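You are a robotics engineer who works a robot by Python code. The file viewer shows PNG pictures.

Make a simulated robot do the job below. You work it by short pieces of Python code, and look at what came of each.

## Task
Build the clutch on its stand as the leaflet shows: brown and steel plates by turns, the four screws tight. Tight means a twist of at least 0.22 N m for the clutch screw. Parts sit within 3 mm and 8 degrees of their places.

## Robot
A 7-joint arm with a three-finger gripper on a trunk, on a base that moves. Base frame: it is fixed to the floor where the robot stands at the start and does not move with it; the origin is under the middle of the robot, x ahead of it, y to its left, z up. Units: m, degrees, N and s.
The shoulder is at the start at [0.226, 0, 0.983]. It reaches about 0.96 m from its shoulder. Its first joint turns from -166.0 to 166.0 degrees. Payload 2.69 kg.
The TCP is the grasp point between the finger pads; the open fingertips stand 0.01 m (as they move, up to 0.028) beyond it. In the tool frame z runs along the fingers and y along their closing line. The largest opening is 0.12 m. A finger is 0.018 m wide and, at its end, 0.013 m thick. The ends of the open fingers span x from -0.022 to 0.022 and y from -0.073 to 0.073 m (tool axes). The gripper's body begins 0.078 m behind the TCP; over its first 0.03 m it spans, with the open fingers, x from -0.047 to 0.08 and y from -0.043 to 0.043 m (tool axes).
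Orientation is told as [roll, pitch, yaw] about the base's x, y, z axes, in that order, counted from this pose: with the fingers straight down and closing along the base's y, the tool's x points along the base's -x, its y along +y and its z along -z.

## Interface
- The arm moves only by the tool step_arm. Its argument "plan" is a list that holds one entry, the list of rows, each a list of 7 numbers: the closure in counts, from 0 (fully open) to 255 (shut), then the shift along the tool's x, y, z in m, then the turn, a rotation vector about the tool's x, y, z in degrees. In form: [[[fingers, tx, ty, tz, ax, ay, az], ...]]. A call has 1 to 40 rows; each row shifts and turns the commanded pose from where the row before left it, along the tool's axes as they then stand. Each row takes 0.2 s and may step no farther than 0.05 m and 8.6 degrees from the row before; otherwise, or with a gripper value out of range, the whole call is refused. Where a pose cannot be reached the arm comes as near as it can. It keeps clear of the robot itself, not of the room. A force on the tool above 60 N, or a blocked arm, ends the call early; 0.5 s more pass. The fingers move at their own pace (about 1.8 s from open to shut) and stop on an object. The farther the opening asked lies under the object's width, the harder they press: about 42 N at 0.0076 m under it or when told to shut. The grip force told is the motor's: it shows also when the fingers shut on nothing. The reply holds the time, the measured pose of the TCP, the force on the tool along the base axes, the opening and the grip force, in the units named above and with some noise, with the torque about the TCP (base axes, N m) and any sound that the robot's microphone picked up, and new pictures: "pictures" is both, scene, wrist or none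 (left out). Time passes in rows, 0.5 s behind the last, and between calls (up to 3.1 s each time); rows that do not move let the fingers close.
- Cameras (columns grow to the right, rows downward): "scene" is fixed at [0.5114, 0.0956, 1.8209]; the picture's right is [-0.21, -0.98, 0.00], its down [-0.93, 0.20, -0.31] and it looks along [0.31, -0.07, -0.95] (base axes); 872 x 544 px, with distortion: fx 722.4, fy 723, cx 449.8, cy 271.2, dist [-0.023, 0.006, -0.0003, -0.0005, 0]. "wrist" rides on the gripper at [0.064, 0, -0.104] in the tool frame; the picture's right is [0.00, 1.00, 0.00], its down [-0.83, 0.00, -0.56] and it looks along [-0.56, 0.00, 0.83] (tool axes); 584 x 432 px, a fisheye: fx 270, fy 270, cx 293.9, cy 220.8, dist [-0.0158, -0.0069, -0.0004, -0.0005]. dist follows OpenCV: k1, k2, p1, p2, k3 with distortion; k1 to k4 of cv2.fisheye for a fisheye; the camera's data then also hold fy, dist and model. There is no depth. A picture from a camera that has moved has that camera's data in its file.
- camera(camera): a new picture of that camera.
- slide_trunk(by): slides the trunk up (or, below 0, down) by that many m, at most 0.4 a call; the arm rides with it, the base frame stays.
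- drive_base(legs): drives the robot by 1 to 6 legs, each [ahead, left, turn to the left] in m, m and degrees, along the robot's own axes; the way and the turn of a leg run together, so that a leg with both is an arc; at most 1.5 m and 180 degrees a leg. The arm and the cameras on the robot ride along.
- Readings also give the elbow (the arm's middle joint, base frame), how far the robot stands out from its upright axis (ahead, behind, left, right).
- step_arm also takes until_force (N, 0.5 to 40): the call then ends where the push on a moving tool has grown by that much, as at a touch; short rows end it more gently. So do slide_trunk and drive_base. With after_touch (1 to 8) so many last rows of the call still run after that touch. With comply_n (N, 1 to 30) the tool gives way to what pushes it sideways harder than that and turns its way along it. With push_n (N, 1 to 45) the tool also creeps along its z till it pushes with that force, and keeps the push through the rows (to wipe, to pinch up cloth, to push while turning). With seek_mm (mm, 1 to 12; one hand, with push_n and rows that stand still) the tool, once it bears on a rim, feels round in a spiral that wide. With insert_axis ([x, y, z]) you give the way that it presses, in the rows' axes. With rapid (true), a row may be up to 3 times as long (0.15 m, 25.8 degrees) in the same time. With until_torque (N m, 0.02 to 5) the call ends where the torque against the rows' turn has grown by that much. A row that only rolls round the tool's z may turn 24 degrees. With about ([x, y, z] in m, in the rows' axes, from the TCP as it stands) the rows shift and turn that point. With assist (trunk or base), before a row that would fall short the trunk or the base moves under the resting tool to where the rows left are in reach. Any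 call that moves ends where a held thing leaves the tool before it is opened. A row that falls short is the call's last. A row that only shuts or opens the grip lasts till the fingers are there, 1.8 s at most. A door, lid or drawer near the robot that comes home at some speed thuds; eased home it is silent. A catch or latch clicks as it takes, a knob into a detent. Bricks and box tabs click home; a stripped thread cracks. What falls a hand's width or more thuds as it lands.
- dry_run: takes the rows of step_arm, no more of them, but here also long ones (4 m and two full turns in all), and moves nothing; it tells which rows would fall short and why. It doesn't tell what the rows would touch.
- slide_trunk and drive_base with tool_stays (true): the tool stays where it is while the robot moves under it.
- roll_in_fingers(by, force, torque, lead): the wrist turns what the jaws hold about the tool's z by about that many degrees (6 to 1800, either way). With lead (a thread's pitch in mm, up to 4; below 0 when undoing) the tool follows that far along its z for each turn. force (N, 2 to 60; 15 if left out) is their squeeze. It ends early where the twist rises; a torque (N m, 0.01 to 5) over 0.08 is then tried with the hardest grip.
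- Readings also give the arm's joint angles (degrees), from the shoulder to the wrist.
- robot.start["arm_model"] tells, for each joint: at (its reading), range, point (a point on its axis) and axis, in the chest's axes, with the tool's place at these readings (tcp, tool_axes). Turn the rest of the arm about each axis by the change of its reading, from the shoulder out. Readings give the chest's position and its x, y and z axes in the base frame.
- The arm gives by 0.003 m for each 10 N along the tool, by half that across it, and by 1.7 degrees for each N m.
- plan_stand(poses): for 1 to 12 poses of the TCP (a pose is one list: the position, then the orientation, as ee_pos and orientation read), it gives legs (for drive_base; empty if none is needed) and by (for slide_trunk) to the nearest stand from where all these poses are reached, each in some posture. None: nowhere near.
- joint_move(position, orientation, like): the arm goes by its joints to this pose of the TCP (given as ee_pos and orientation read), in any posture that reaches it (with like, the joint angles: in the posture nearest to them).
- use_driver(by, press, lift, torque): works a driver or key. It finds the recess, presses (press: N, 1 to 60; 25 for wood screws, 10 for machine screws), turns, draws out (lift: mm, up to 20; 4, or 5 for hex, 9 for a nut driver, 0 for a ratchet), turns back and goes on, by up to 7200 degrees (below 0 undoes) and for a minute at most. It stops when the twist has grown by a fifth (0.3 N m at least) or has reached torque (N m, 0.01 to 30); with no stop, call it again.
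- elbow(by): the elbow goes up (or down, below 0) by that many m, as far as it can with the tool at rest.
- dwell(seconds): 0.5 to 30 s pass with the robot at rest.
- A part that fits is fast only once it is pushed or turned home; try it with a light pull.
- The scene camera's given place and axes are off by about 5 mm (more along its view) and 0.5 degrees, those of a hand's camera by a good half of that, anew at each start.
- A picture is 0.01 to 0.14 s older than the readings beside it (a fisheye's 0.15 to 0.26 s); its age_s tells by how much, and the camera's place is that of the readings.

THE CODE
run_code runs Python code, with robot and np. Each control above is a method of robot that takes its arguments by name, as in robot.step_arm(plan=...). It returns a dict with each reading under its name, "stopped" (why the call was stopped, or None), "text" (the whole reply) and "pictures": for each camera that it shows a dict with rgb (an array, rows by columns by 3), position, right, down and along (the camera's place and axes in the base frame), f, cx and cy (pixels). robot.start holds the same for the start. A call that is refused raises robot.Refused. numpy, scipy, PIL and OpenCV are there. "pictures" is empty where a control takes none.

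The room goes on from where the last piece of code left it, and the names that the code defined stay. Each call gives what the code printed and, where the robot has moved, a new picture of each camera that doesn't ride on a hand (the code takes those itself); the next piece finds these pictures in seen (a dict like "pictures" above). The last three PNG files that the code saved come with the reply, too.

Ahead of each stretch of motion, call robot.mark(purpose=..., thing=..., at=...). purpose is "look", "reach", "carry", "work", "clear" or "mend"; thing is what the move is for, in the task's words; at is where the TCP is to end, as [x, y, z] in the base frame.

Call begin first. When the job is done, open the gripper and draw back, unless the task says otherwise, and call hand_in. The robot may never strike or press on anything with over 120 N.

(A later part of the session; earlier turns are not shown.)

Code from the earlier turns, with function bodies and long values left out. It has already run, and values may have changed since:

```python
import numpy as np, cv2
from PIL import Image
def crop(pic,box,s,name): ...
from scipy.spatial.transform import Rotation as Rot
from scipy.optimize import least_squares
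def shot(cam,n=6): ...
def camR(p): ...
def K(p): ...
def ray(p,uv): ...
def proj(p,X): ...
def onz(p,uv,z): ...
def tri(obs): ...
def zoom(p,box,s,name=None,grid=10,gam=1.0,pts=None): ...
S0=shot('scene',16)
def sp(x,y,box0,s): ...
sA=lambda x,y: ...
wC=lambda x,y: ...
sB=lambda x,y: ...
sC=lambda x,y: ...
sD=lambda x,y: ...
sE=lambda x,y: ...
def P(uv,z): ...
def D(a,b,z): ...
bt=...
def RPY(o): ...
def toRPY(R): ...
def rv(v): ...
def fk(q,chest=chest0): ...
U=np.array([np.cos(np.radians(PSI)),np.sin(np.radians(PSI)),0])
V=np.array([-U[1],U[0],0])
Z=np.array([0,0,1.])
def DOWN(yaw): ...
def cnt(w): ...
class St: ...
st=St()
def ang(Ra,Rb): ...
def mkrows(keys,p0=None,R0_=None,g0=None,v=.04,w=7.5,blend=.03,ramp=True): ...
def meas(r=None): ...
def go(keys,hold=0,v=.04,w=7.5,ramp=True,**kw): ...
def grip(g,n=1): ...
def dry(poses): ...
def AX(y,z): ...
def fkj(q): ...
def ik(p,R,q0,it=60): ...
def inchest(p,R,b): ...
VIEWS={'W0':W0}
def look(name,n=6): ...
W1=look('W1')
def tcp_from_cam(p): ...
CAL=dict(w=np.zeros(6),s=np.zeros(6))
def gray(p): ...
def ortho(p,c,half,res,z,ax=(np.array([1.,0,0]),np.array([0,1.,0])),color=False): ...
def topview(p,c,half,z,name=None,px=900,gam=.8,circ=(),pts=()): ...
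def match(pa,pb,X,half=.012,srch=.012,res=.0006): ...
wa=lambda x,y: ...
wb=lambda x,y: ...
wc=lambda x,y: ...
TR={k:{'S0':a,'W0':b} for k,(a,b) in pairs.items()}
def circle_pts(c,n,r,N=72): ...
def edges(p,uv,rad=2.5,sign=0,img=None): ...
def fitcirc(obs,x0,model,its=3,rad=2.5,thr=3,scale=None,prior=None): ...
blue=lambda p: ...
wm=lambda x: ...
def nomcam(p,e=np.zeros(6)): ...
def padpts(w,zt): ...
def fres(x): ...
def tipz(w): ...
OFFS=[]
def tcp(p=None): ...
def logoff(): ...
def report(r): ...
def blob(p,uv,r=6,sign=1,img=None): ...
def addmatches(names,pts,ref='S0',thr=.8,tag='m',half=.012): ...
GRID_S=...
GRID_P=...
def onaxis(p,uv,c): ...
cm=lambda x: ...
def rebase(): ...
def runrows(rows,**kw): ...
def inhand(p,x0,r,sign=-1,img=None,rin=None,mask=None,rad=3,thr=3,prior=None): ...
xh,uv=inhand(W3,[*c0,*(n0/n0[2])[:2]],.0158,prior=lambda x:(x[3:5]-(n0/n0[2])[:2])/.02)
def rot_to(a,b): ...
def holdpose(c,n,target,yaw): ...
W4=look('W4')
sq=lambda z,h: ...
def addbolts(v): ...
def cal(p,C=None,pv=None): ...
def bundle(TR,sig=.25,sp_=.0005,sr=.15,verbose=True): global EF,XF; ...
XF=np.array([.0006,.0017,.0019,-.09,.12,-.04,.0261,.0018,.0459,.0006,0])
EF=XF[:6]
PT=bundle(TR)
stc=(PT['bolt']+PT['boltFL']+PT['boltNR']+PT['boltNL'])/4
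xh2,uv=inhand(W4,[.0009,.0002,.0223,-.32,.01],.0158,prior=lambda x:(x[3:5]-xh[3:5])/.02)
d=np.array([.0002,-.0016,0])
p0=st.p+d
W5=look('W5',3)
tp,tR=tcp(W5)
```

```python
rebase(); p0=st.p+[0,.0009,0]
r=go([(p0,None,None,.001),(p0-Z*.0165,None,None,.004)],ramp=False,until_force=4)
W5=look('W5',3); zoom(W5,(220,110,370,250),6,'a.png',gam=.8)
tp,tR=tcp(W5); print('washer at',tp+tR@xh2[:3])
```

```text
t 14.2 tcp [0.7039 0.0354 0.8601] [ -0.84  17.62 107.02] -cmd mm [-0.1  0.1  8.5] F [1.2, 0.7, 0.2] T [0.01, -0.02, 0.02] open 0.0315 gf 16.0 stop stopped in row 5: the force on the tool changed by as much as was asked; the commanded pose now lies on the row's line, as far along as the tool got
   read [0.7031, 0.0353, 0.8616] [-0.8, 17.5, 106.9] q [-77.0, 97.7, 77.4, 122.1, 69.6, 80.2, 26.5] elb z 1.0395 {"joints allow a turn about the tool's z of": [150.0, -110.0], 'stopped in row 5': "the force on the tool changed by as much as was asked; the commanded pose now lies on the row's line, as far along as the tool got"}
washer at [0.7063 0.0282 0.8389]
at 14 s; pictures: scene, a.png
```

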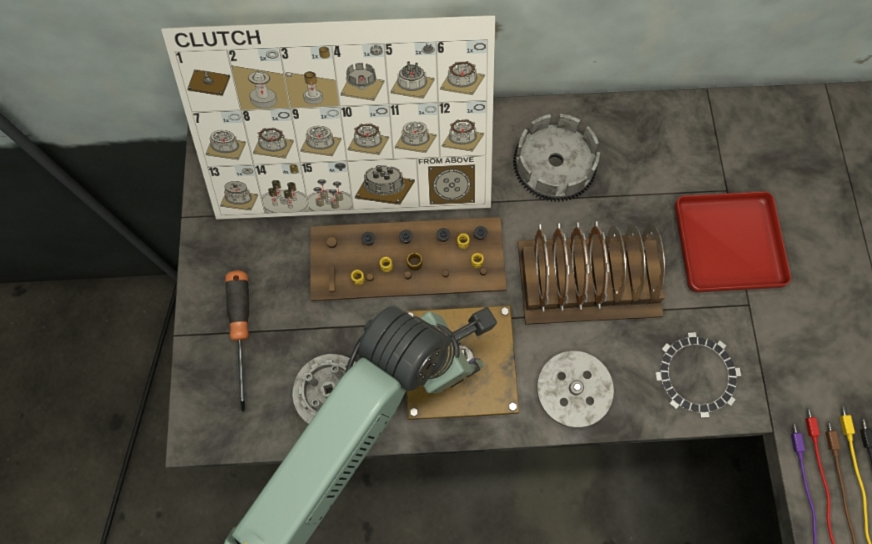

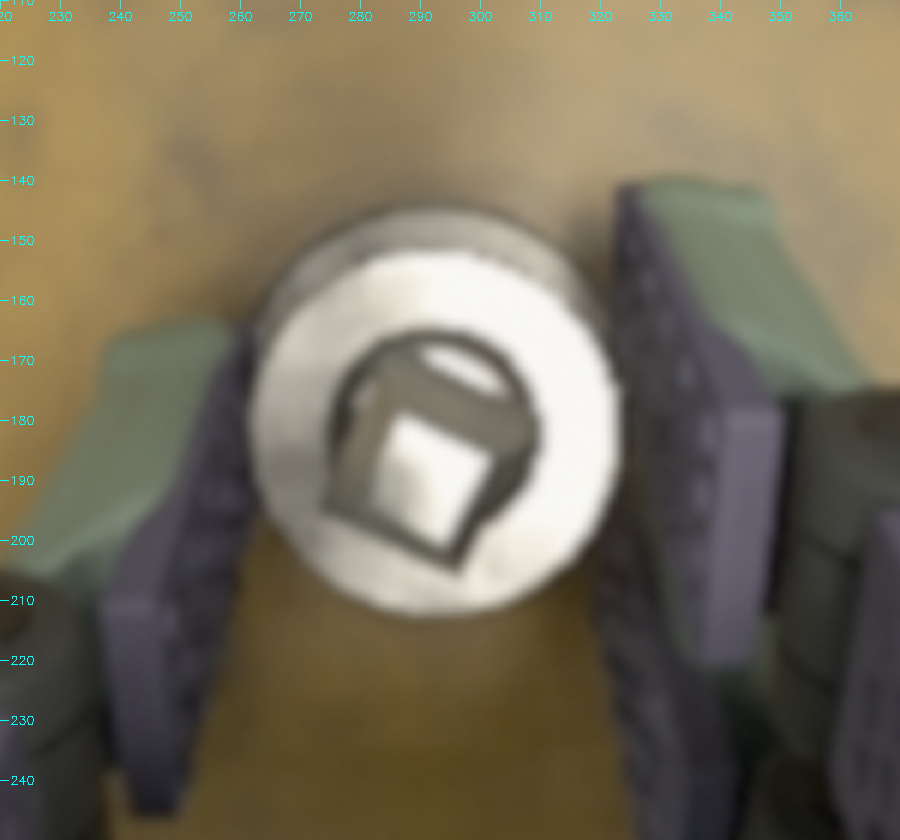

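```python
rebase()
r=go([(st.p-Z*.008,None,None,.002)],ramp=False,until_force=7,comply_n=2)
W5=look('W5',3); zoom(W5,(220,110,370,250),6,'a.png',gam=.8)
tp,tR=tcp(W5); print('washer at',tp+tR@xh2[:3]); print(r['text'])
```

```text
t 15.5 tcp [0.7041 0.0354 0.855 ] [ -0.91  17.77 107.11] -cmd mm [0.2 0.  2.9] F [3.3, -0.9, 0.2] T [-0.05, -0.07, -0.02] open 0.0315 gf 16.2 stop None
   read [0.7032, 0.0356, 0.855] [-0.9, 17.7, 106.8] q [-77.2, 97.2, 78.3, 122.5, 70.6, 79.5, 26.5] elb z 1.0343 {"joints allow a turn about the tool's z of": [150.0, -110.0]}
washer at [0.7065 0.0282 0.8338]
clock: 15.5
ee_pos: [0.7032, 0.0356, 0.855]
orientation: [-0.9, 17.7, 106.8]
wrist_force: [3.3, -0.9, 0.2]
wrist_torque: [-0.05, -0.07, -0.02]
opening: 0.0315
gripper_force: 16.2
joint angles: [-77.2, 97.2, 78.3, 122.5, 70.6, 79.5, 26.5]
elbow: [0.408, 0.3397, 1.0343]
joints allow a turn about the tool's z of: [150.0, -110.0]
trunk travel left (down, up): [-0.559, 0.054]
robot x, y, heading: [0.0691, -0.0004, -0.1]
stands out: [0.672, 0.306, 0.409, 0.306]
chest position: [0.196, 0.0015, 0.9811]
chest axes: [[1.0, 0.0, -0.0001], [0.0, 1.0, 0.0], [0.0001, 0.0, 1.0]]
at 16 s; pictures: scene, a.png
```

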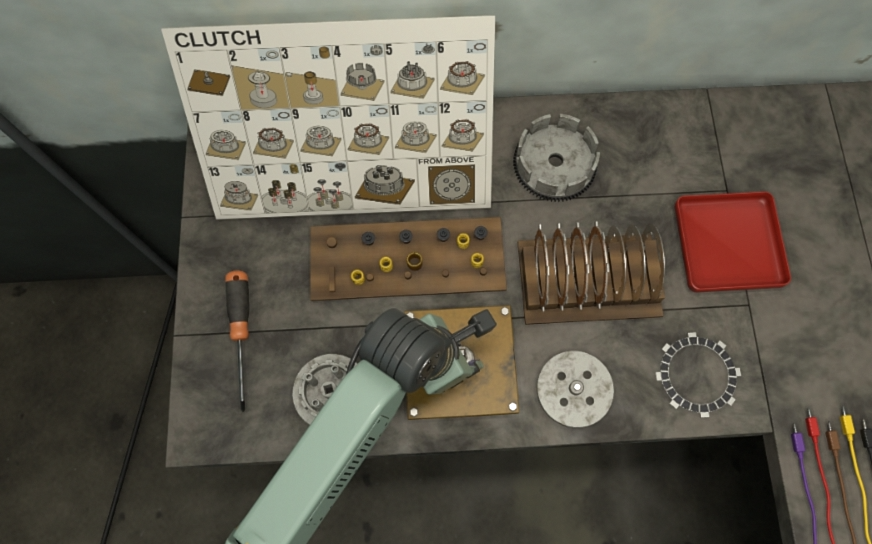

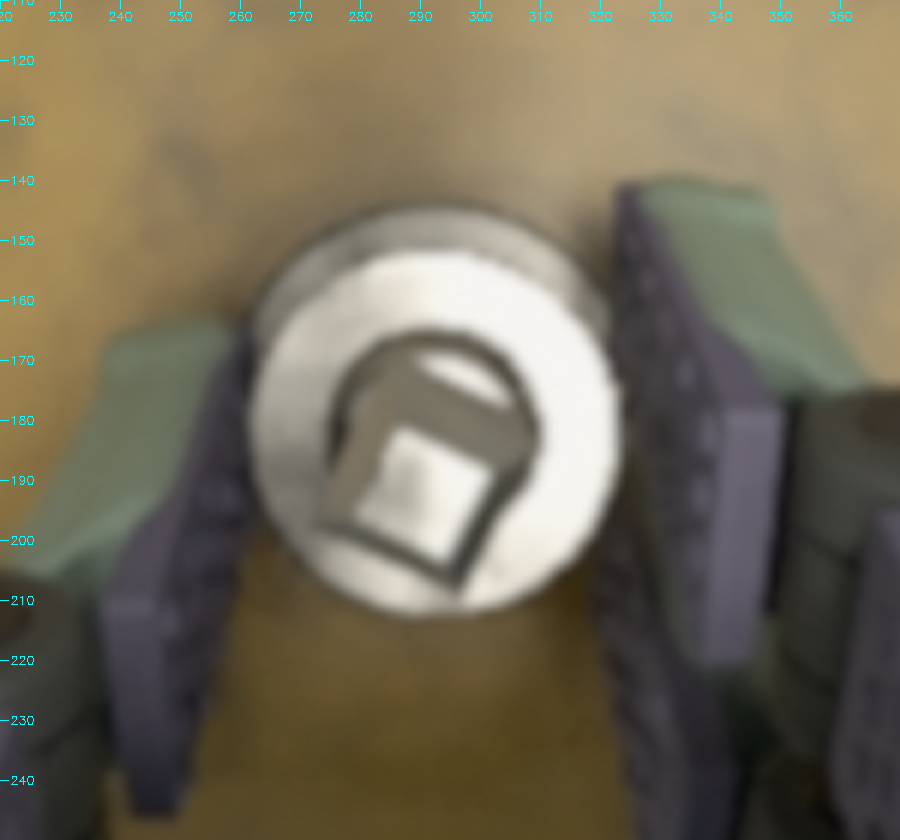

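```python
robot.mark(purpose='clear',thing='washer',at=[.704,.035,.905])
r=grip(cnt(.042))
W5=look('W5',3); zoom(W5,(220,110,370,250),6,'a.png',gam=.8)
rebase()
robot.mark(purpose='reach',thing='bush',at=[.865,.062,.842])
r=go([(st.p+Z*.052,None,None),((.83,.055,.905),DOWN(130),cnt(.037)),((.8652,.0619,.872),DOWN(136),cnt(.036),.025)],hold=1)
W6=look('W6'); zoom(W6,(0,0,584,345),2.5,'b.png',grid=20,pts=proj(cal(W6),list(PT.values())))
```

```text
t 16.1 tcp [0.7023 0.0368 0.8529] [ -0.7   17.58 107.12] -cmd mm [-1.8  1.5 -2.1] F [0.4, 0.7, 1.2] T [0.02, 0.02, 0.02] open 0.0424 gf 0.4 stop None
   read [0.7037, 0.0369, 0.8537] [-0.7, 17.6, 106.9] q [-77.1, 97.2, 78.4, 122.4, 70.4, 79.7, 26.5] elb z 1.0349 {'mean force': [0.98, -0.19, 0.16], "joints allow a turn about the tool's z of": [150.0, -110.0]}
t 18.4 tcp [0.8674 0.0611 0.872 ] [  0.09   0.09 136.06] -cmd mm [ 2.2 -0.8 -0. ] F [0.2, -0.6, -0.3] T [0.02, -0.04, 0.03] open 0.036 gf 0.2 stop None
   read [0.8665, 0.0619, 0.8722] [0.1, 0.1, 135.9] q [-48.7, 108.2, 91.9, 82.5, 71.6, 90.5, 10.5] elb z 1.0941 {"joints allow a turn about the tool's z of": [160.0, -190.0]}
at 18 s; pictures: scene, a.png, b.png
```

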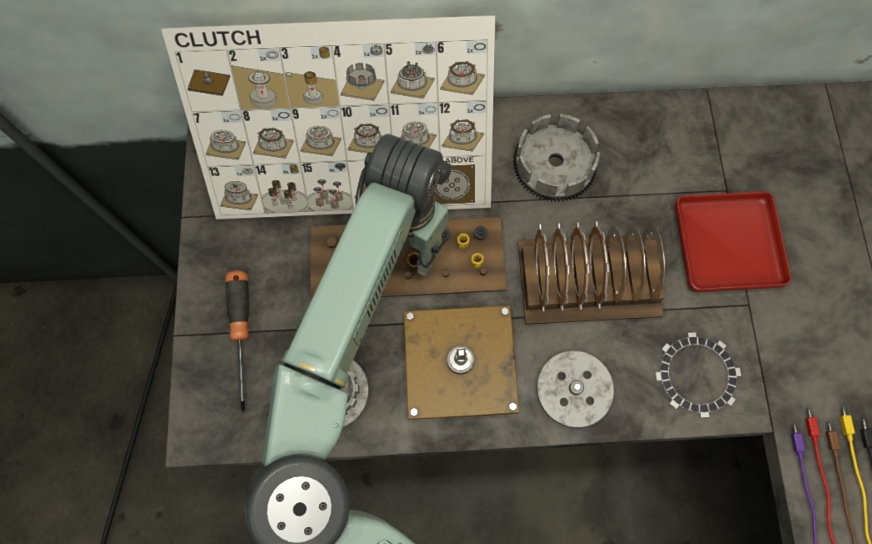

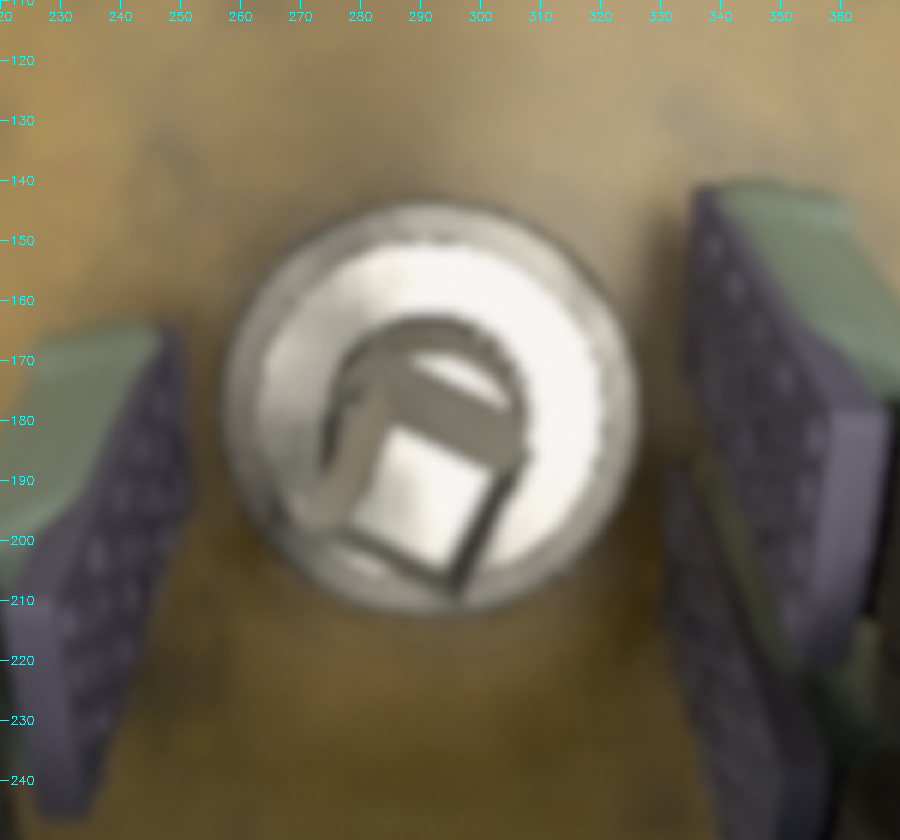

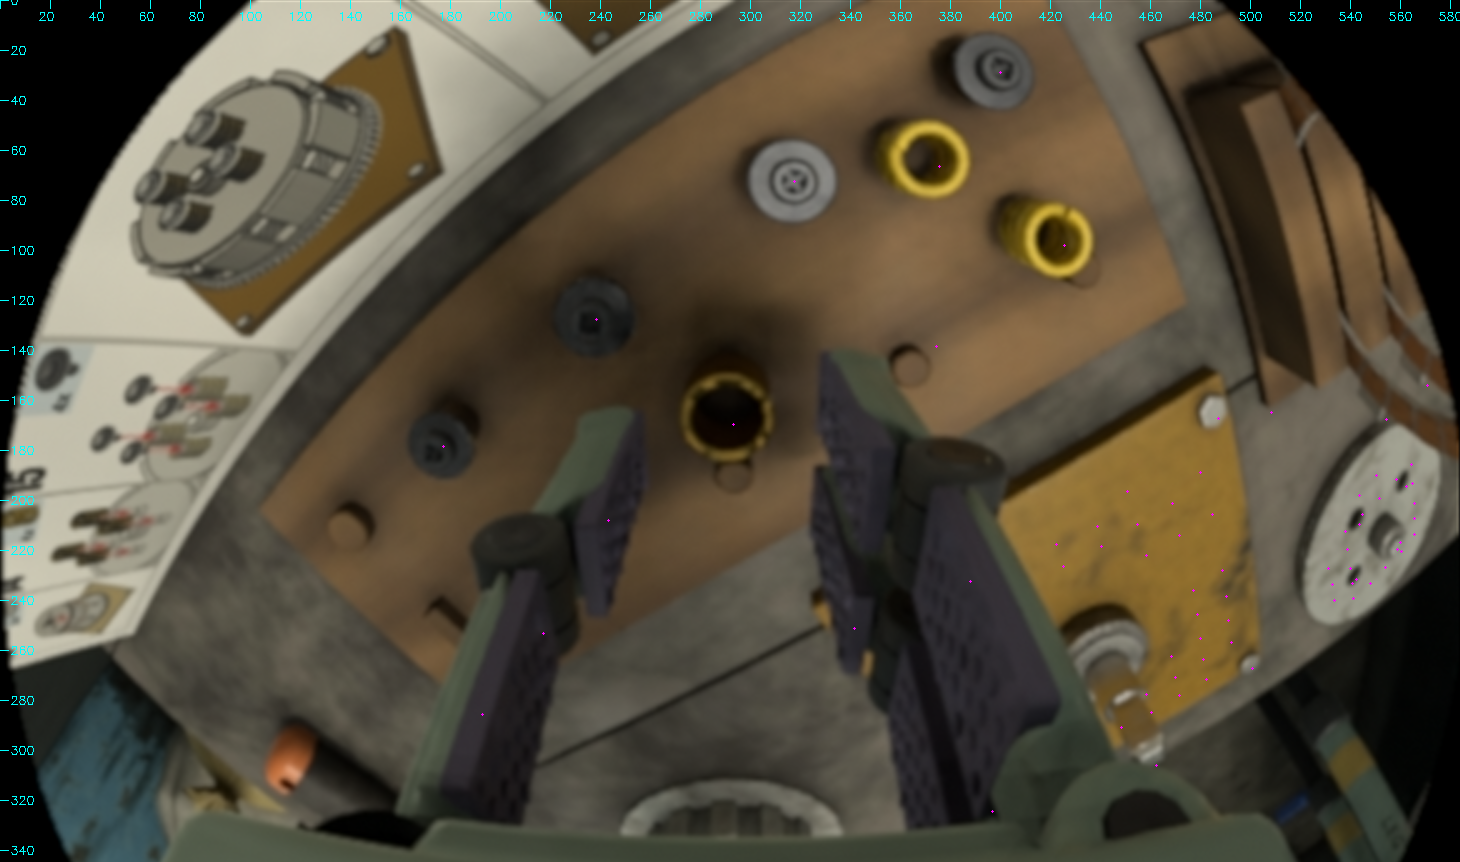

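```python
def uvz(u,v,z=0): return u*U+v*V+z*Z
def toUV(p): return np.array([p@U,p@V,p[2]])
for k in('bolt','boltNL','h1','t0','t4','rackc1','rackc2','boardc','bush','top'): print(k,toUV(PT[k]))
S0c=cal(S0)
# table points that are free of things in the first scene picture
m=np.zeros((544,872),np.uint8)
cv2.fillPoly(m,[np.array([(172,462),(770,430),(790,400),(865,380),(830,90),(500,102),(498,212),(186,224)])],1)
for poly in([(306,222),(503,212),(510,294),(306,304)],[(400,306),(514,301),(523,418),(404,424)],[(514,218),(668,216),(670,321),(520,328)],[(672,190),(776,187),(795,292),(684,296)],[(220,266),(253,266),(250,416),(232,416)]): cv2.fillPoly(m,[np.array(poly)],0)
for c,r in[((330,391),42),((575,388),43),((557,156),50)]: cv2.circle(m,c,r,0,-1)
m=cv2.erode(m,np.ones((21,21),np.uint8))
G=[uvz(u,v,.8) for u in np.arange(.56,1.1,.022) for v in np.arange(-.4,.56,.022)]
uv=proj(S0c,G).round().astype(int); GRID_T=[g for g,q in zip(G,uv) if 0<=q[0]<872 and 0<=q[1]<544 and m[q[1],q[0]]]
print(len(GRID_T))
TR['top']['W2']=(477.3,267.3)
print(addmatches(['W0','W1','W2','W3','W4','W6'],GRID_T,tag='mt',thr=.85),addmatches(['W6'],GRID_S,tag='ms'),addmatches(['W4','W6'],GRID_P,tag='mp'))
for k,q in dict(sp4=(1058,240),sp3=(933,160),bush=(727,417),bolt=(1211,411)).items(): TR[k]['W6']=wa(*q)
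import time; t=time.time(); PT=bundle(TR,sp_=.001,sr=.15); print(time.time()-t)
for tg in('mt','ms','mp'):
    q=np.array([v for k,v in PT.items() if k.startswith(tg)]); print(tg,len(q),np.percentile(q[:,2],[10,25,50,75,90]))
q=np.array([v for k,v in PT.items() if k.startswith('mt')]); o=least_squares(lambda x:q[:,2]-x[0]-x[1]*(q[:,0]-.75)-x[2]*q[:,1],[.8,0,0],loss='cauchy',f_scale=.001); print('table plane',o.x)
stc=(PT['bolt']+PT['boltFL']+PT['boltNR']+PT['boltNL'])/4; print(stc,PT['top'],PT['bush'])
```

```text
bolt [0.7624 0.0694 0.8125]
boltNL [0.624  0.2074 0.8125]
h1 [ 0.6637 -0.0039  0.808 ]
t0 [ 0.7148 -0.2025  0.8003]
t4 [ 0.5984 -0.2023  0.8019]
rackc1 [0.7436 0.0394 0.8028]
rackc2 [ 0.7436 -0.1626  0.8038]
boardc [0.7963 0.3527 0.8031]
bush [0.8445 0.1971 0.824 ]
top [0.6931 0.1381 0.8664]
262
86 0 16
w [ 0.0005  0.0019  0.0024 -0.0004  0.0463 -0.0127] s [ 0.0034 -0.0026 -0.0062  0.1317  0.3568 -0.1007] f [ 0.0005  0.0019  0.0024 -0.0412  0.1649 -0.0881  0.026   0.0017  0.0458  0.0004 -0.    ]
S0 173 0.13 None
W0 86 0.15 [ 0.     -0.0002  0.0005  0.0337  0.0622 -0.0728]
W1 82 0.16 [-0.0007  0.0003 -0.0009 -0.0638 -0.0532  0.0316]
W2 39 0.11 [ 0.0004 -0.0002  0.     -0.064   0.0384  0.0662]
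W3 24 0.09 [ 0.0001  0.0003 -0.0002  0.0533  0.0267 -0.077 ]
W4 44 0.17 [ 0.001   0.0001 -0.0009  0.0278 -0.1371 -0.018 ]
W6 23 0.12 [-0.001   0.      0.0013 -0.0311  0.0867  0.0383]
2.8604984283447266
mt 86 [0.7981 0.7983 0.7995 0.8007 0.8013]
ms 27 [0.8081 0.8084 0.8086 0.8087 0.8088]
mp 21 [0.8071 0.8072 0.8073 0.8075 0.8077]
table plane [ 0.799   0.0049 -0.0011]
[0.7067 0.0283 0.8118] [0.7068 0.028  0.866 ] [0.8656 0.0628 0.8234]
at 18 s; pictures: none, as the robot has not moved
```

```python
ZT=.7992; ZS=.8086; ZP=.8073
LM=[np.r_[g[:2],ZT] for g in GRID_T]+[np.r_[g[:2],ZS] for g in GRID_S]+[np.r_[g[:2],ZP] for g in GRID_P]
def locate(p,prior=None,sd=.001,verbose=True,extra=(),thr=.8):
    p['pv']=np.zeros(6) if prior is None else np.r_[prior,0,0,0]; c=cal(p); X=[];Q=[]
    uv=proj(c,LM)
    for x,u in zip(LM,uv):
        if not(10<u[0]<574 and 10<u[1]<320 and np.hypot(u[0]-294,u[1]-221)<272): continue
        d=x-c['position']
        if np.linalg.norm(d)>.42 or -d[2]/np.linalg.norm(d)<.35: continue
        m=match(S0,p,x,half=.013,srch=.0045,res=.0007)
        if m and m[0]>thr: X.append(x);Q.append(proj(c,m[1])[0])
    for k in('bolt','boltFL','boltNR','boltNL'):
        u=proj(c,PT[k])[0]; d=PT[k]-c['position']; rr=.0075/np.linalg.norm(d)*270+1
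        if not(rr+6<u[0]<578-rr and rr+6<u[1]<320 and np.hypot(u[0]-294,u[1]-221)<268) or -d[2]/np.linalg.norm(d)<.4: continue
        b=blob(p,u,rr,1,blue(p))
        if np.isfinite(b[0]) and np.hypot(*(np.array(b)-u))<4.5 and blue(p)[int(b[1]+.5),int(b[0]+.5)]>105: X+=[PT[k]]*2;Q+=[b]*2
    for x,u in extra: X+=[x]*2;Q+=[u]*2
    lt={k:v for k,v in p.items() if k not in('rgb','f32')}; p0=p['pv'].copy()
    if len(X)>=2:
        def f(x):
            r=(proj(cal(lt,None,x),X)-Q).ravel()/.3; r=np.sign(r)*np.sqrt(np.log1p(r*r)); return np.r_[r,(x-p0)/np.r_[[sd]*3,[.08]*3]]
        o=least_squares(f,p0,x_scale=np.r_[[.001]*3,[.1]*3]); p['pv']=o.x
        e=np.linalg.norm(proj(cal(p),X)-Q,axis=1)
        if verbose: print('  locate n',len(X),'inl',int((e<.7).sum()),'med',round(float(np.median(e)),2),'shift mm',(o.x[:3]*1e3).round(1),o.x[3:].round(2),'sd',(np.sqrt(np.diag(np.linalg.inv(o.jac.T@o.jac)))[:3]*1e3).round(2))
    else: print('  locate: too few',len(X))
    return p
LOGI={'W2':1,'W3':3,'W4':4,'W5':8,'W6':9}
for k in('W1','W2','W3','W4','W5','W6'):
    p=VIEWS[k]; old=p.get('pv'); locate(p); l=st.log[LOGI.get(k,0)]
    pf,Rf,_=fk(l['joint angles'],np.array([.196,0,.982])); tp,tR=tcp(p)
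    print(k,old,'vis',tp,'fk-vis',((pf-tp)*1e3).round(1),'read-vis',((np.array(l['ee_pos'])-tp)*1e3).round(1),np.degrees(Rot.from_matrix(Rf@tR.T).as_rotvec()).round(2),l['chest position'],l['trunk travel left (down, up)'])
```

```text
locate n 41 inl 39 med 0.28 shift mm [-0.3  0.2 -0.7] [-0.03  0.04  0.05] sd [0.3  0.27 0.18]
W1 [-0.0007  0.0003 -0.0009 -0.0638 -0.0532  0.0316] vis [ 0.7012 -0.0396  0.9495] fk-vis [-0.3  0.8 -0.7] read-vis [-1.4  1.6 -1.7] [ 0.01 -0.08 -0.07] [0.196, -0.0006, 0.9815] [-0.56, 0.054]
  locate n 32 inl 27 med 0.24 shift mm [ 0.3 -0.3 -0.1] [-0.02  0.04  0.06] sd [0.24 0.26 0.26]
W2 [ 0.0004 -0.0002  0.     -0.064   0.0384  0.0662] vis [0.8429 0.0102 0.8727] fk-vis [-0.2  0.5 -0.1] read-vis [ 0.2  0.6 -0.9] [-0.09  0.06 -0.1 ] [0.1959, 0.0015, 0.9811] [-0.56, 0.054]
  locate n 26 inl 25 med 0.24 shift mm [0.3 0.2 0.1] [ 0.01  0.04 -0.05] sd [0.19 0.22 0.25]
W3 [ 0.0001  0.0003 -0.0002  0.0533  0.0267 -0.077 ] vis [0.8415 0.0131 0.8344] fk-vis [-1. -0.  0.] read-vis [-1.9  0.6  0.4] [-0.04  0.08 -0.09] [0.1959, 0.0015, 0.9811] [-0.56, 0.054]
  locate n 41 inl 37 med 0.25 shift mm [ 0.9  0.1 -0.7] [ 0.01 -0.09 -0.14] sd [0.22 0.22 0.12]
W4 [ 0.001   0.0001 -0.0009  0.0278 -0.1371 -0.018 ] vis [0.7042 0.0368 0.896 ] fk-vis [-0.9  0.6 -0.1] read-vis [-0.8 -0.2  0.7] [-0.01  0.1  -0.1 ] [0.1959, 0.0015, 0.9811] [-0.56, 0.054]
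  locate n 30 inl 28 med 0.38 shift mm [ 1.1 -1.  -0.2] [-0.11  0.02 -0.01] sd [0.19 0.19 0.12]
W5 None vis [0.7034 0.0357 0.8527] fk-vis [-0.3  0.   1.2] read-vis [0.3 1.2 1. ] [ 0.01  0.01 -0.13] [0.1958, 0.0015, 0.9811] [-0.559, 0.054]
  locate n 33 inl 30 med 0.17 shift mm [-1.4 -0.2  0.9] [-0.    0.06 -0.06] sd [0.28 0.26 0.21]
W6 [-0.001   0.      0.0013 -0.0311  0.0867  0.0383] vis [0.866  0.0609 0.873 ] fk-vis [ 0.8  1.3 -0.6] read-vis [ 0.5  1.  -0.8] [-0.02 -0.03 -0.11] [0.1959, 0.0015, 0.9811] [-0.559, 0.054]
at 18 s; pictures: none, as the robot has not moved
```

```python
def lookl(name,n=6,**kw):
    p=look(name,n); pf=fk(st.r['joint angles'],np.array([.196,0,.982]))[0]; p0=tcp(p)[0]
    locate(p,prior=.5*(pf+[.0003,-.0005,0]-p0),sd=.0008,**kw); st.p,st.R=tcp(p); print('  vis tcp',st.p,toRPY(st.R).round(2)); return p
red=lambda p:p['f32'][...,0]
bx,_=tri([(cal(W6),blob(W6,wa(727,417),15,-1,red(W6))),(cal(S0),sD(798,344)),(cal(W4),wa(262,405))]); print(bx,_)
xb=fitcirc([(W6,0,1,red(W6),None)],[*bx,.009],cm,prior=lambda x:np.array([(x[2]-.8236)/.0001]))
zoom(W6,(260,135,320,200),12,'a.png',gam=.6,pts=proj(cal(W6),np.vstack([cm(xb)[0],circle_pts(xb[:3],Z,.0112)])))
st.p,st.R=tcp(W6); bp=np.array([xb[0],xb[1],.841])
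r=go([(bp+Z*.012,DOWN(136),cnt(.035),.02),(bp,None,None,.01)])
if not r['stopped']: r=grip(cnt(.0175))
W7=lookl('W7'); zoom(W7,(230,120,360,260),7,'b.png',gam=.6,pts=proj(cal(W7),circle_pts(xb[:3],Z,.0112)))
```

```text
[0.8655 0.0626 0.8233] [0.0001, 0.0002, 0.0002]
fit [0.8654 0.0628 0.8236 0.0089] med px 0.3 n [72]
t 19.5 tcp [0.8654 0.0631 0.8418] [ -0.04   0.26 135.99] -cmd mm [-0.   0.3  0.8] F [-0.1, -0.2, 0.2] T [0.01, 0.02, -0.01] open 0.0348 gf 0.1 stop None
   read [0.8637, 0.0632, 0.8412] [0.1, 0.1, 135.9] q [-49.3, 106.1, 93.7, 84.5, 73.5, 87.9, 9.7] elb z 1.0794 {"joints allow a turn about the tool's z of": [160.0, -190.0]}
t 20.5 tcp [0.8654 0.063  0.8417] [ -0.05   0.26 136.  ] -cmd mm [-0.   0.2  0.7] F [-0.5, -0.8, 0.5] T [-0.02, 0.02, 0.0] open 0.0226 gf 19.7 stop None
   read [0.8637, 0.0632, 0.841] [0.1, 0.1, 135.9] q [-49.3, 106.0, 93.7, 84.5, 73.6, 87.8, 9.7] elb z 1.0794 {'mean force': [0.02, -0.03, 0.09], "joints allow a turn about the tool's z of": [160.0, -190.0]}
  locate n 50 inl 48 med 0.2 shift mm [ 0.4 -0.  -1.1] [-0.01  0.09  0.01] sd [0.18 0.19 0.18]
  vis tcp [0.8656 0.063  0.8407] [  0.02   0.21 136.01]
at 21 s; pictures: scene, a.png, b.png
```

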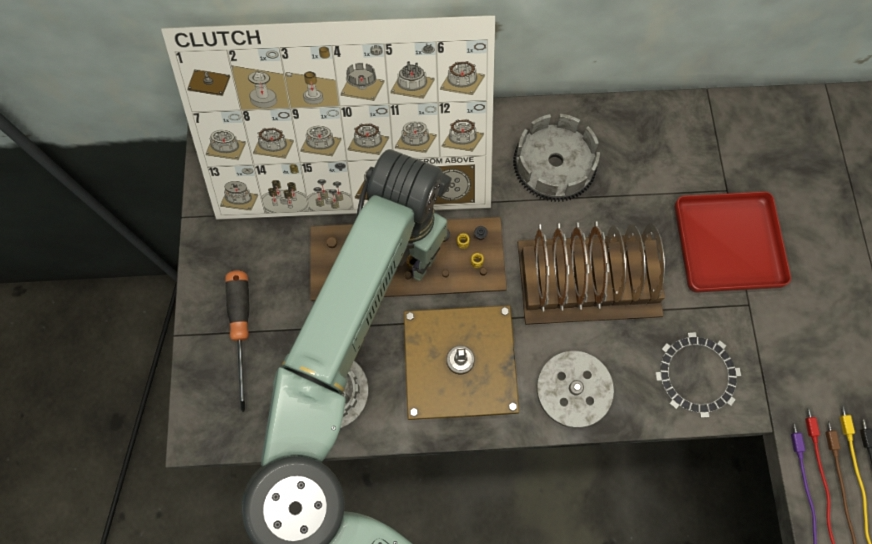

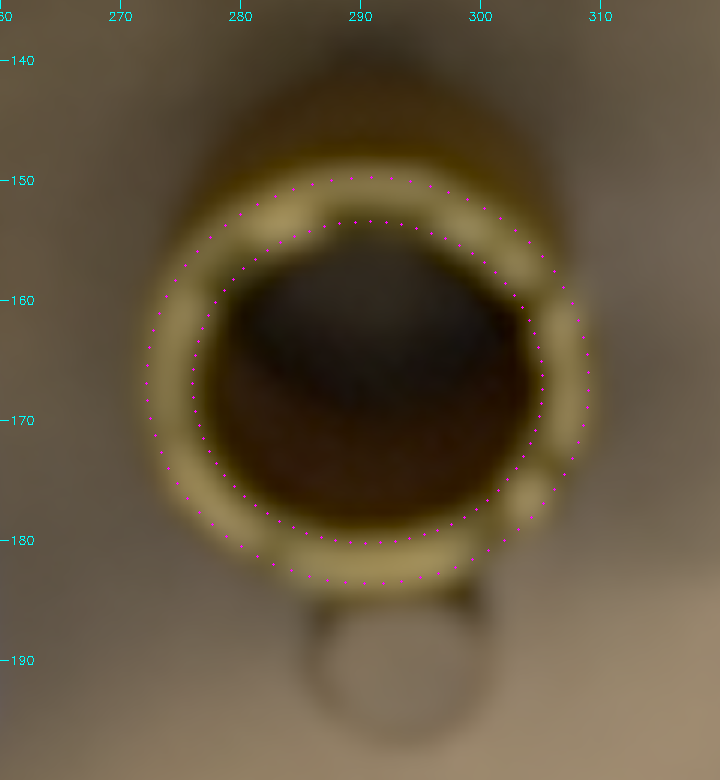

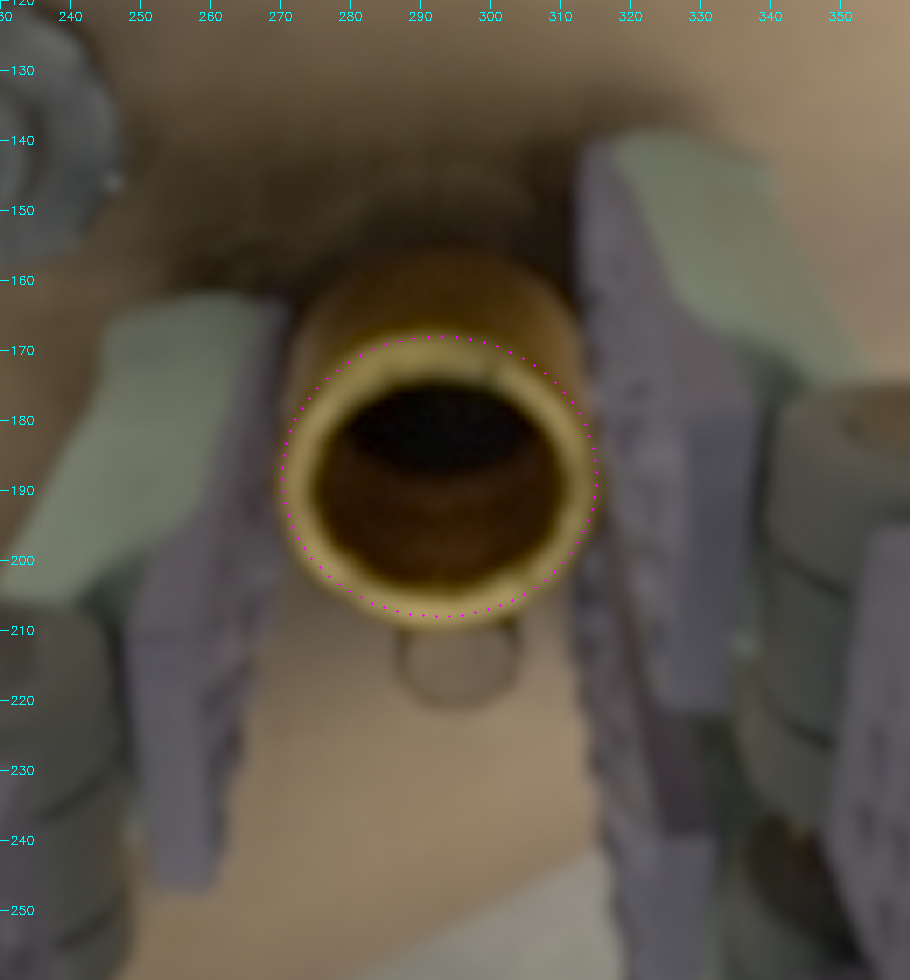

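```python
STC=np.array([.7067,.0282,0])
robot.mark(purpose='carry',thing='bush',at=[.7067,.0282,.859])
r=go([(st.p+Z*.05,None,None),(STC+[.035,.008,.915],DOWN(115),None),(STC+Z*.908,DOWN(110),None,.02)],hold=1)
W8=lookl('W8')
xh,uv=inhand(W8,[0,0,.0171,0,0],.0089,sign=1,img=red(W8),prior=lambda x:np.r_[(x[2]-.0171)/.0001,x[3:5]/.001])
print('bush top',st.p+st.R@xh[:3],'bottom',st.p+st.R@(xh[:3]+[0,0,.02]))
zoom(W8,(230,110,360,240),8,'a.png',gam=.7,pts=np.vstack([uv,proj(cal(W8),sq(.866,.004)),proj(cal(W8),circle_pts(STC+Z*.819,Z,.0193)),proj(cal(W8),circle_pts(st.p+st.R@(xh[:3]+[0,0,.02]),Z,.0113))]))
```

```text
t 22.5 tcp [0.7076 0.0286 0.9081] [ -0.32  -0.21 109.66] -cmd mm [0.9 0.4 0.1] F [-0.1, 0.5, 0.2] T [0.0, -0.01, -0.01] open 0.0226 gf 19.7 stop None
   read [0.7056, 0.0285, 0.9081] [-0.3, -0.3, 109.6] q [-65.8, 108.2, 75.7, 116.2, 67.6, 94.4, 16.9] elb z 1.1035 {"joints allow a turn about the tool's z of": [160.0, -90.0]}
  locate n 39 inl 36 med 0.22 shift mm [ 0.  -0.2 -0.3] [ 0.03 -0.04  0.24] sd [0.25 0.21 0.15]
  vis tcp [0.7075 0.0284 0.9078] [ -0.36  -0.22 109.89]
fit [-0.0012 -0.0005  0.0171 -0.      0.    ] med px 0.28 n [39]
bush top [0.7076 0.0297 0.8907] bottom [0.7077 0.0299 0.8707]
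at 23 s; pictures: scene, a.png
```

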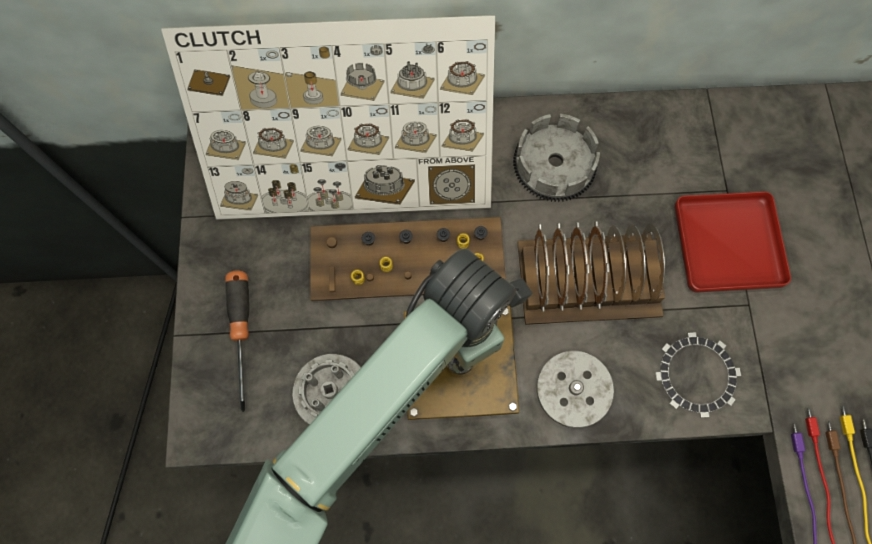

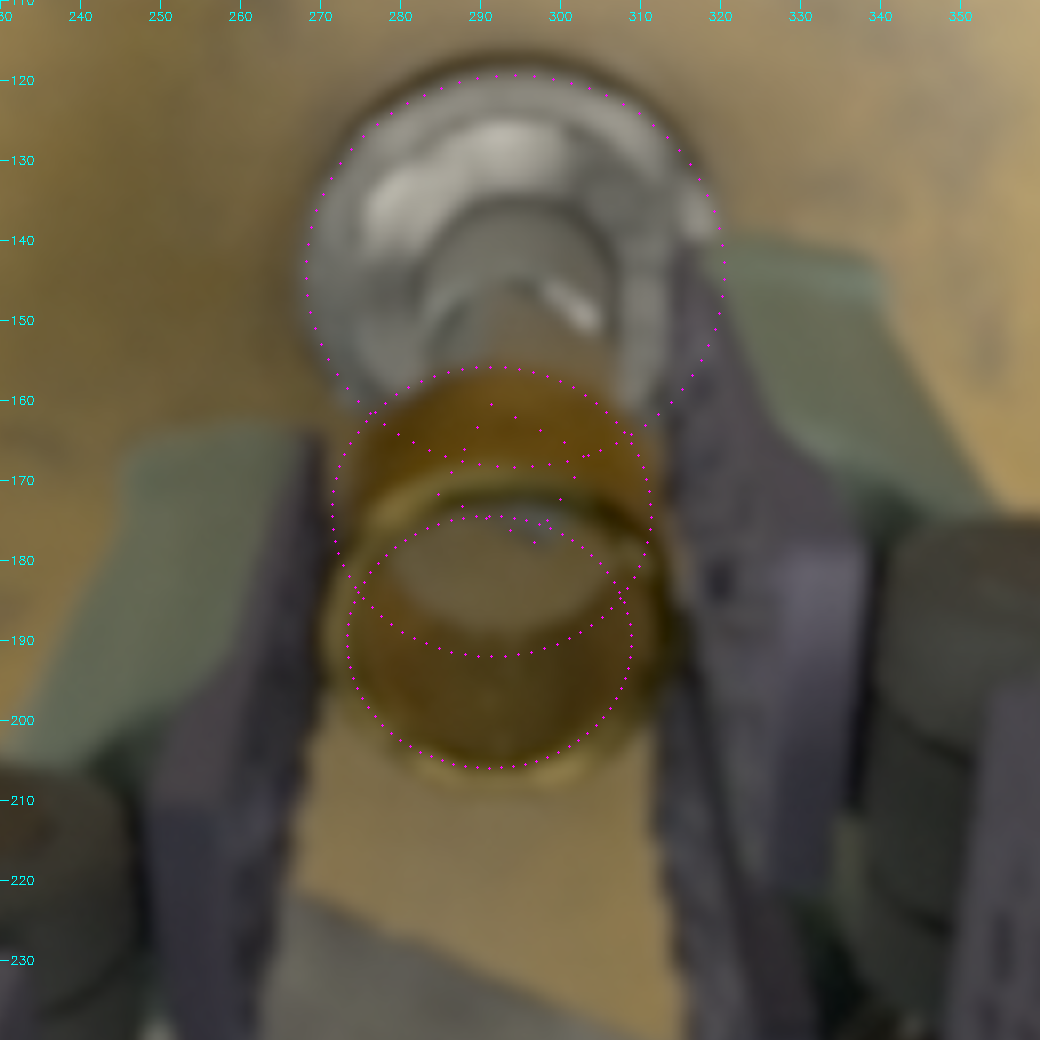

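```python
xh,uv=inhand(W7,[0,0,.0171,0,0],.0089,sign=1,img=red(W7),prior=lambda x:np.r_[(x[2]-.0171)/.0001,x[3:5]/.001])
cb=xh[:3]+[0,0,.02]; d=STC-(st.p+st.R@cb); d[2]=0; print(d)
r=go([(st.p+d-Z*.003,None,None,.003),(st.p+d-Z*.052,None,None,.005)],ramp=False,until_force=8,comply_n=2)
W9=lookl('W9'); print('bottom',st.p+st.R@cb)
zoom(W9,(230,110,360,240),6,'a.png',gam=.7)
```

```text
fit [-0.0008  0.      0.0171 -0.     -0.    ] med px 0.31 n [72]
[-0.0006 -0.0011  0.    ]
t 25.0 tcp [0.7084 0.0279 0.8585] [ -0.33  -0.27 109.89] -cmd mm [1.5 0.6 2.7] F [-0.1, 2.1, 4.7] T [0.01, 0.01, 0.04] open 0.0226 gf 20.2 stop None
   read [0.7075, 0.0277, 0.8596] [-0.3, -0.2, 109.6] q [-65.6, 105.1, 81.1, 119.1, 72.9, 90.4, 15.6] elb z 1.0807 {"joints allow a turn about the tool's z of": [160.0, -190.0]}
  locate n 19 inl 17 med 0.31 shift mm [-1.6 -0.5  1.3] [-0.02  0.1   0.04] sd [0.22 0.22 0.17]
  vis tcp [0.7065 0.0273 0.8598] [ -0.24  -0.28 109.93]
bottom [0.7063 0.0283 0.8227]
at 25 s; pictures: scene, a.png
```

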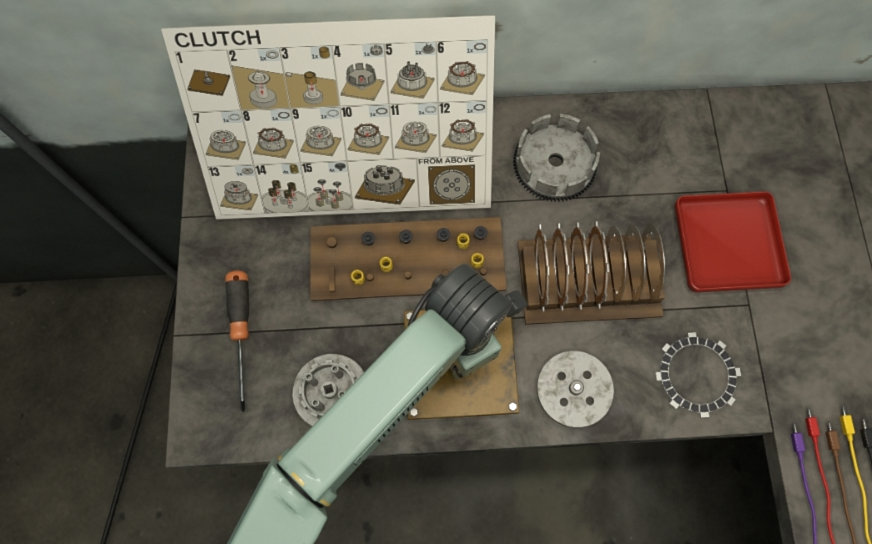

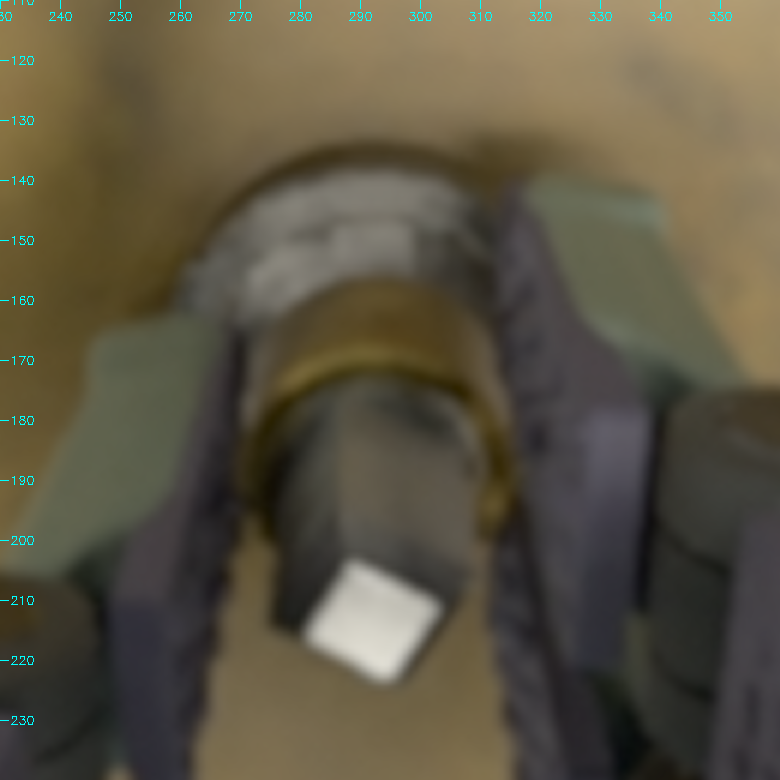

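```python
S0c=cal(S0)
hole=tri([(S0c,sC(393,356)),(cal(W1),wc(445,1036))]); print('hole',hole)
for z in(.835,.84,.845):
    q=onz(S0c,[sC(*b) for b in bt],z); c=q.mean(0); a_=np.degrees(np.arctan2(*(q-c)[:,1::-1].T)); print(z,c,np.linalg.norm(q-c,axis=1).mean(),a_.round(1), 'slot phase',np.degrees(np.angle(np.exp(8j*np.radians(a_)).sum()))/8)
def basket_pts(c,zb,phase,h=.04,ri=.056,ro=.0605,slot=15.):
    L=[]
    for k in range(8):
        t=np.radians(phase+45*k+np.linspace(slot/2,45-slot/2,8))
        for r in(ri,ro): L+=list(np.c_[c[0]+r*np.cos(t),c[1]+r*np.sin(t),np.full(8,zb+h)])
    return np.array(L)
bc=hole[0]; pts=np.vstack([basket_pts(bc,ZT,-9.3),circle_pts(bc,Z,.0118,30),circle_pts([*bc[:2],ZT+.005],Z,.066,60)])
A=zoom(S0,(505,105,610,210),8,pts=proj(S0c,pts)); B=zoom(W1,(45,195,150,300),8,gam=.7,pts=proj(cal(W1),pts)); Image.fromarray(np.hstack([A,B])).save('a.png')
```

```text
hole (array([ 0.9853, -0.1866,  0.8121]), [0.0001, 0.0001])
0.835 [ 0.9903 -0.1898  0.835 ] 0.0607170049255009 [  28.5   -1.7  -16.5  -46.4  -61.7  -91.6 -106.5 -135.8 -151.9  178.5  162.4  133.8  118.2   89.7   72.8   43.5] slot phase -9.042750832015951
0.84 [ 0.9879 -0.1884  0.84  ] 0.060411171587836765 [  28.5   -1.7  -16.5  -46.4  -61.7  -91.6 -106.5 -135.8 -151.9  178.5  162.4  133.8  118.2   89.7   72.8   43.5] slot phase -9.042750832015955
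0.845 [ 0.9855 -0.187   0.845 ] 0.06010533825017264 [  28.5   -1.7  -16.5  -46.4  -61.7  -91.6 -106.5 -135.8 -151.9  178.5  162.4  133.8  118.2   89.7   72.8   43.5] slot phase -9.042750832015942
at 25 s; pictures: a.png
```

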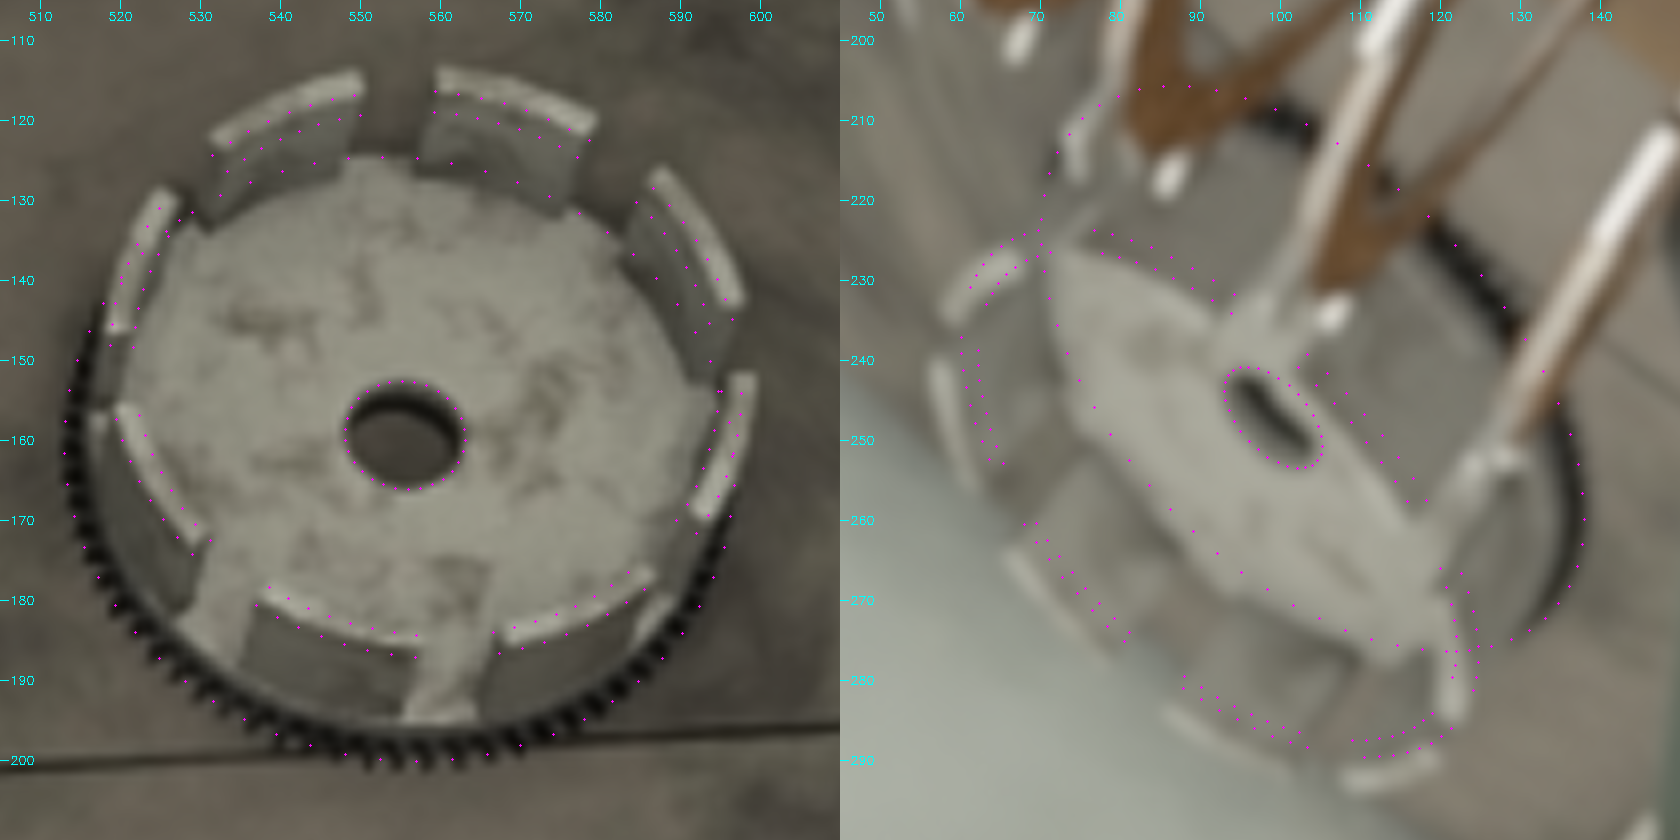

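```python
robot.mark(purpose='clear',thing='bush',at=[.7065,.0273,.91])
r=grip(cnt(.032))
BC=np.array([.9853,-.1866,0]); dirv=lambda a:np.array([np.cos(np.radians(a)),np.sin(np.radians(a)),0])
gp=BC+.06*dirv(193.5)
robot.mark(purpose='reach',thing='basket',at=[gp[0],gp[1],.846])
r=go([(st.p+Z*.055,None,None),((.76,-.035,.975),DOWN(107),cnt(.03)),((.905,-.18,.975),DOWN(103.5),cnt(.024)),(gp+Z*.93,None,None),(gp+Z*.895,None,None,.025)],hold=1)
W10=lookl('W10'); pts=np.vstack([basket_pts(BC,ZT,-9.04,.047,.058,.062),circle_pts(BC+Z*.8115,Z,.0118,30)])
zoom(W10,(0,0,584,345),2.5,'a.png',grid=20,pts=proj(cal(W10),pts))
```

```text
t 26.0 tcp [0.7084 0.0278 0.8584] [ -0.26  -0.27 109.86] -cmd mm [ 1.8  0.5 -1.4] F [0.4, 0.1, -0.2] T [-0.03, -0.02, -0.03] open 0.0315 gf 0.4 stop None
   read [0.7075, 0.0277, 0.8595] [-0.2, -0.2, 109.6] q [-65.7, 105.1, 81.0, 119.1, 72.8, 90.4, 15.7] elb z 1.0832 {'mean force': [0.28, -0.31, 0.36], "joints allow a turn about the tool's z of": [160.0, -190.0]}
t 29.2 tcp [ 0.9281 -0.2028  0.8901] [  0.3    0.15 103.73] -cmd mm [ 1.1 -2.2 -4.9] F [-0.4, -0.6, -0.2] T [0.01, -0.01, 0.02] open 0.0245 gf 0.0 stop None
   read [0.9278, -0.2019, 0.8899] [0.4, 0.2, 103.6] q [-8.8, 105.1, 93.0, 51.8, 75.9, 97.1, 32.9] elb z 1.0723 {"joints allow a turn about the tool's z of": [140.0, -210.0]}
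  locate: too few 1
  vis tcp [ 0.9273 -0.2029  0.8904] [  0.3    0.15 103.73]
at 29 s; pictures: scene, a.png
```

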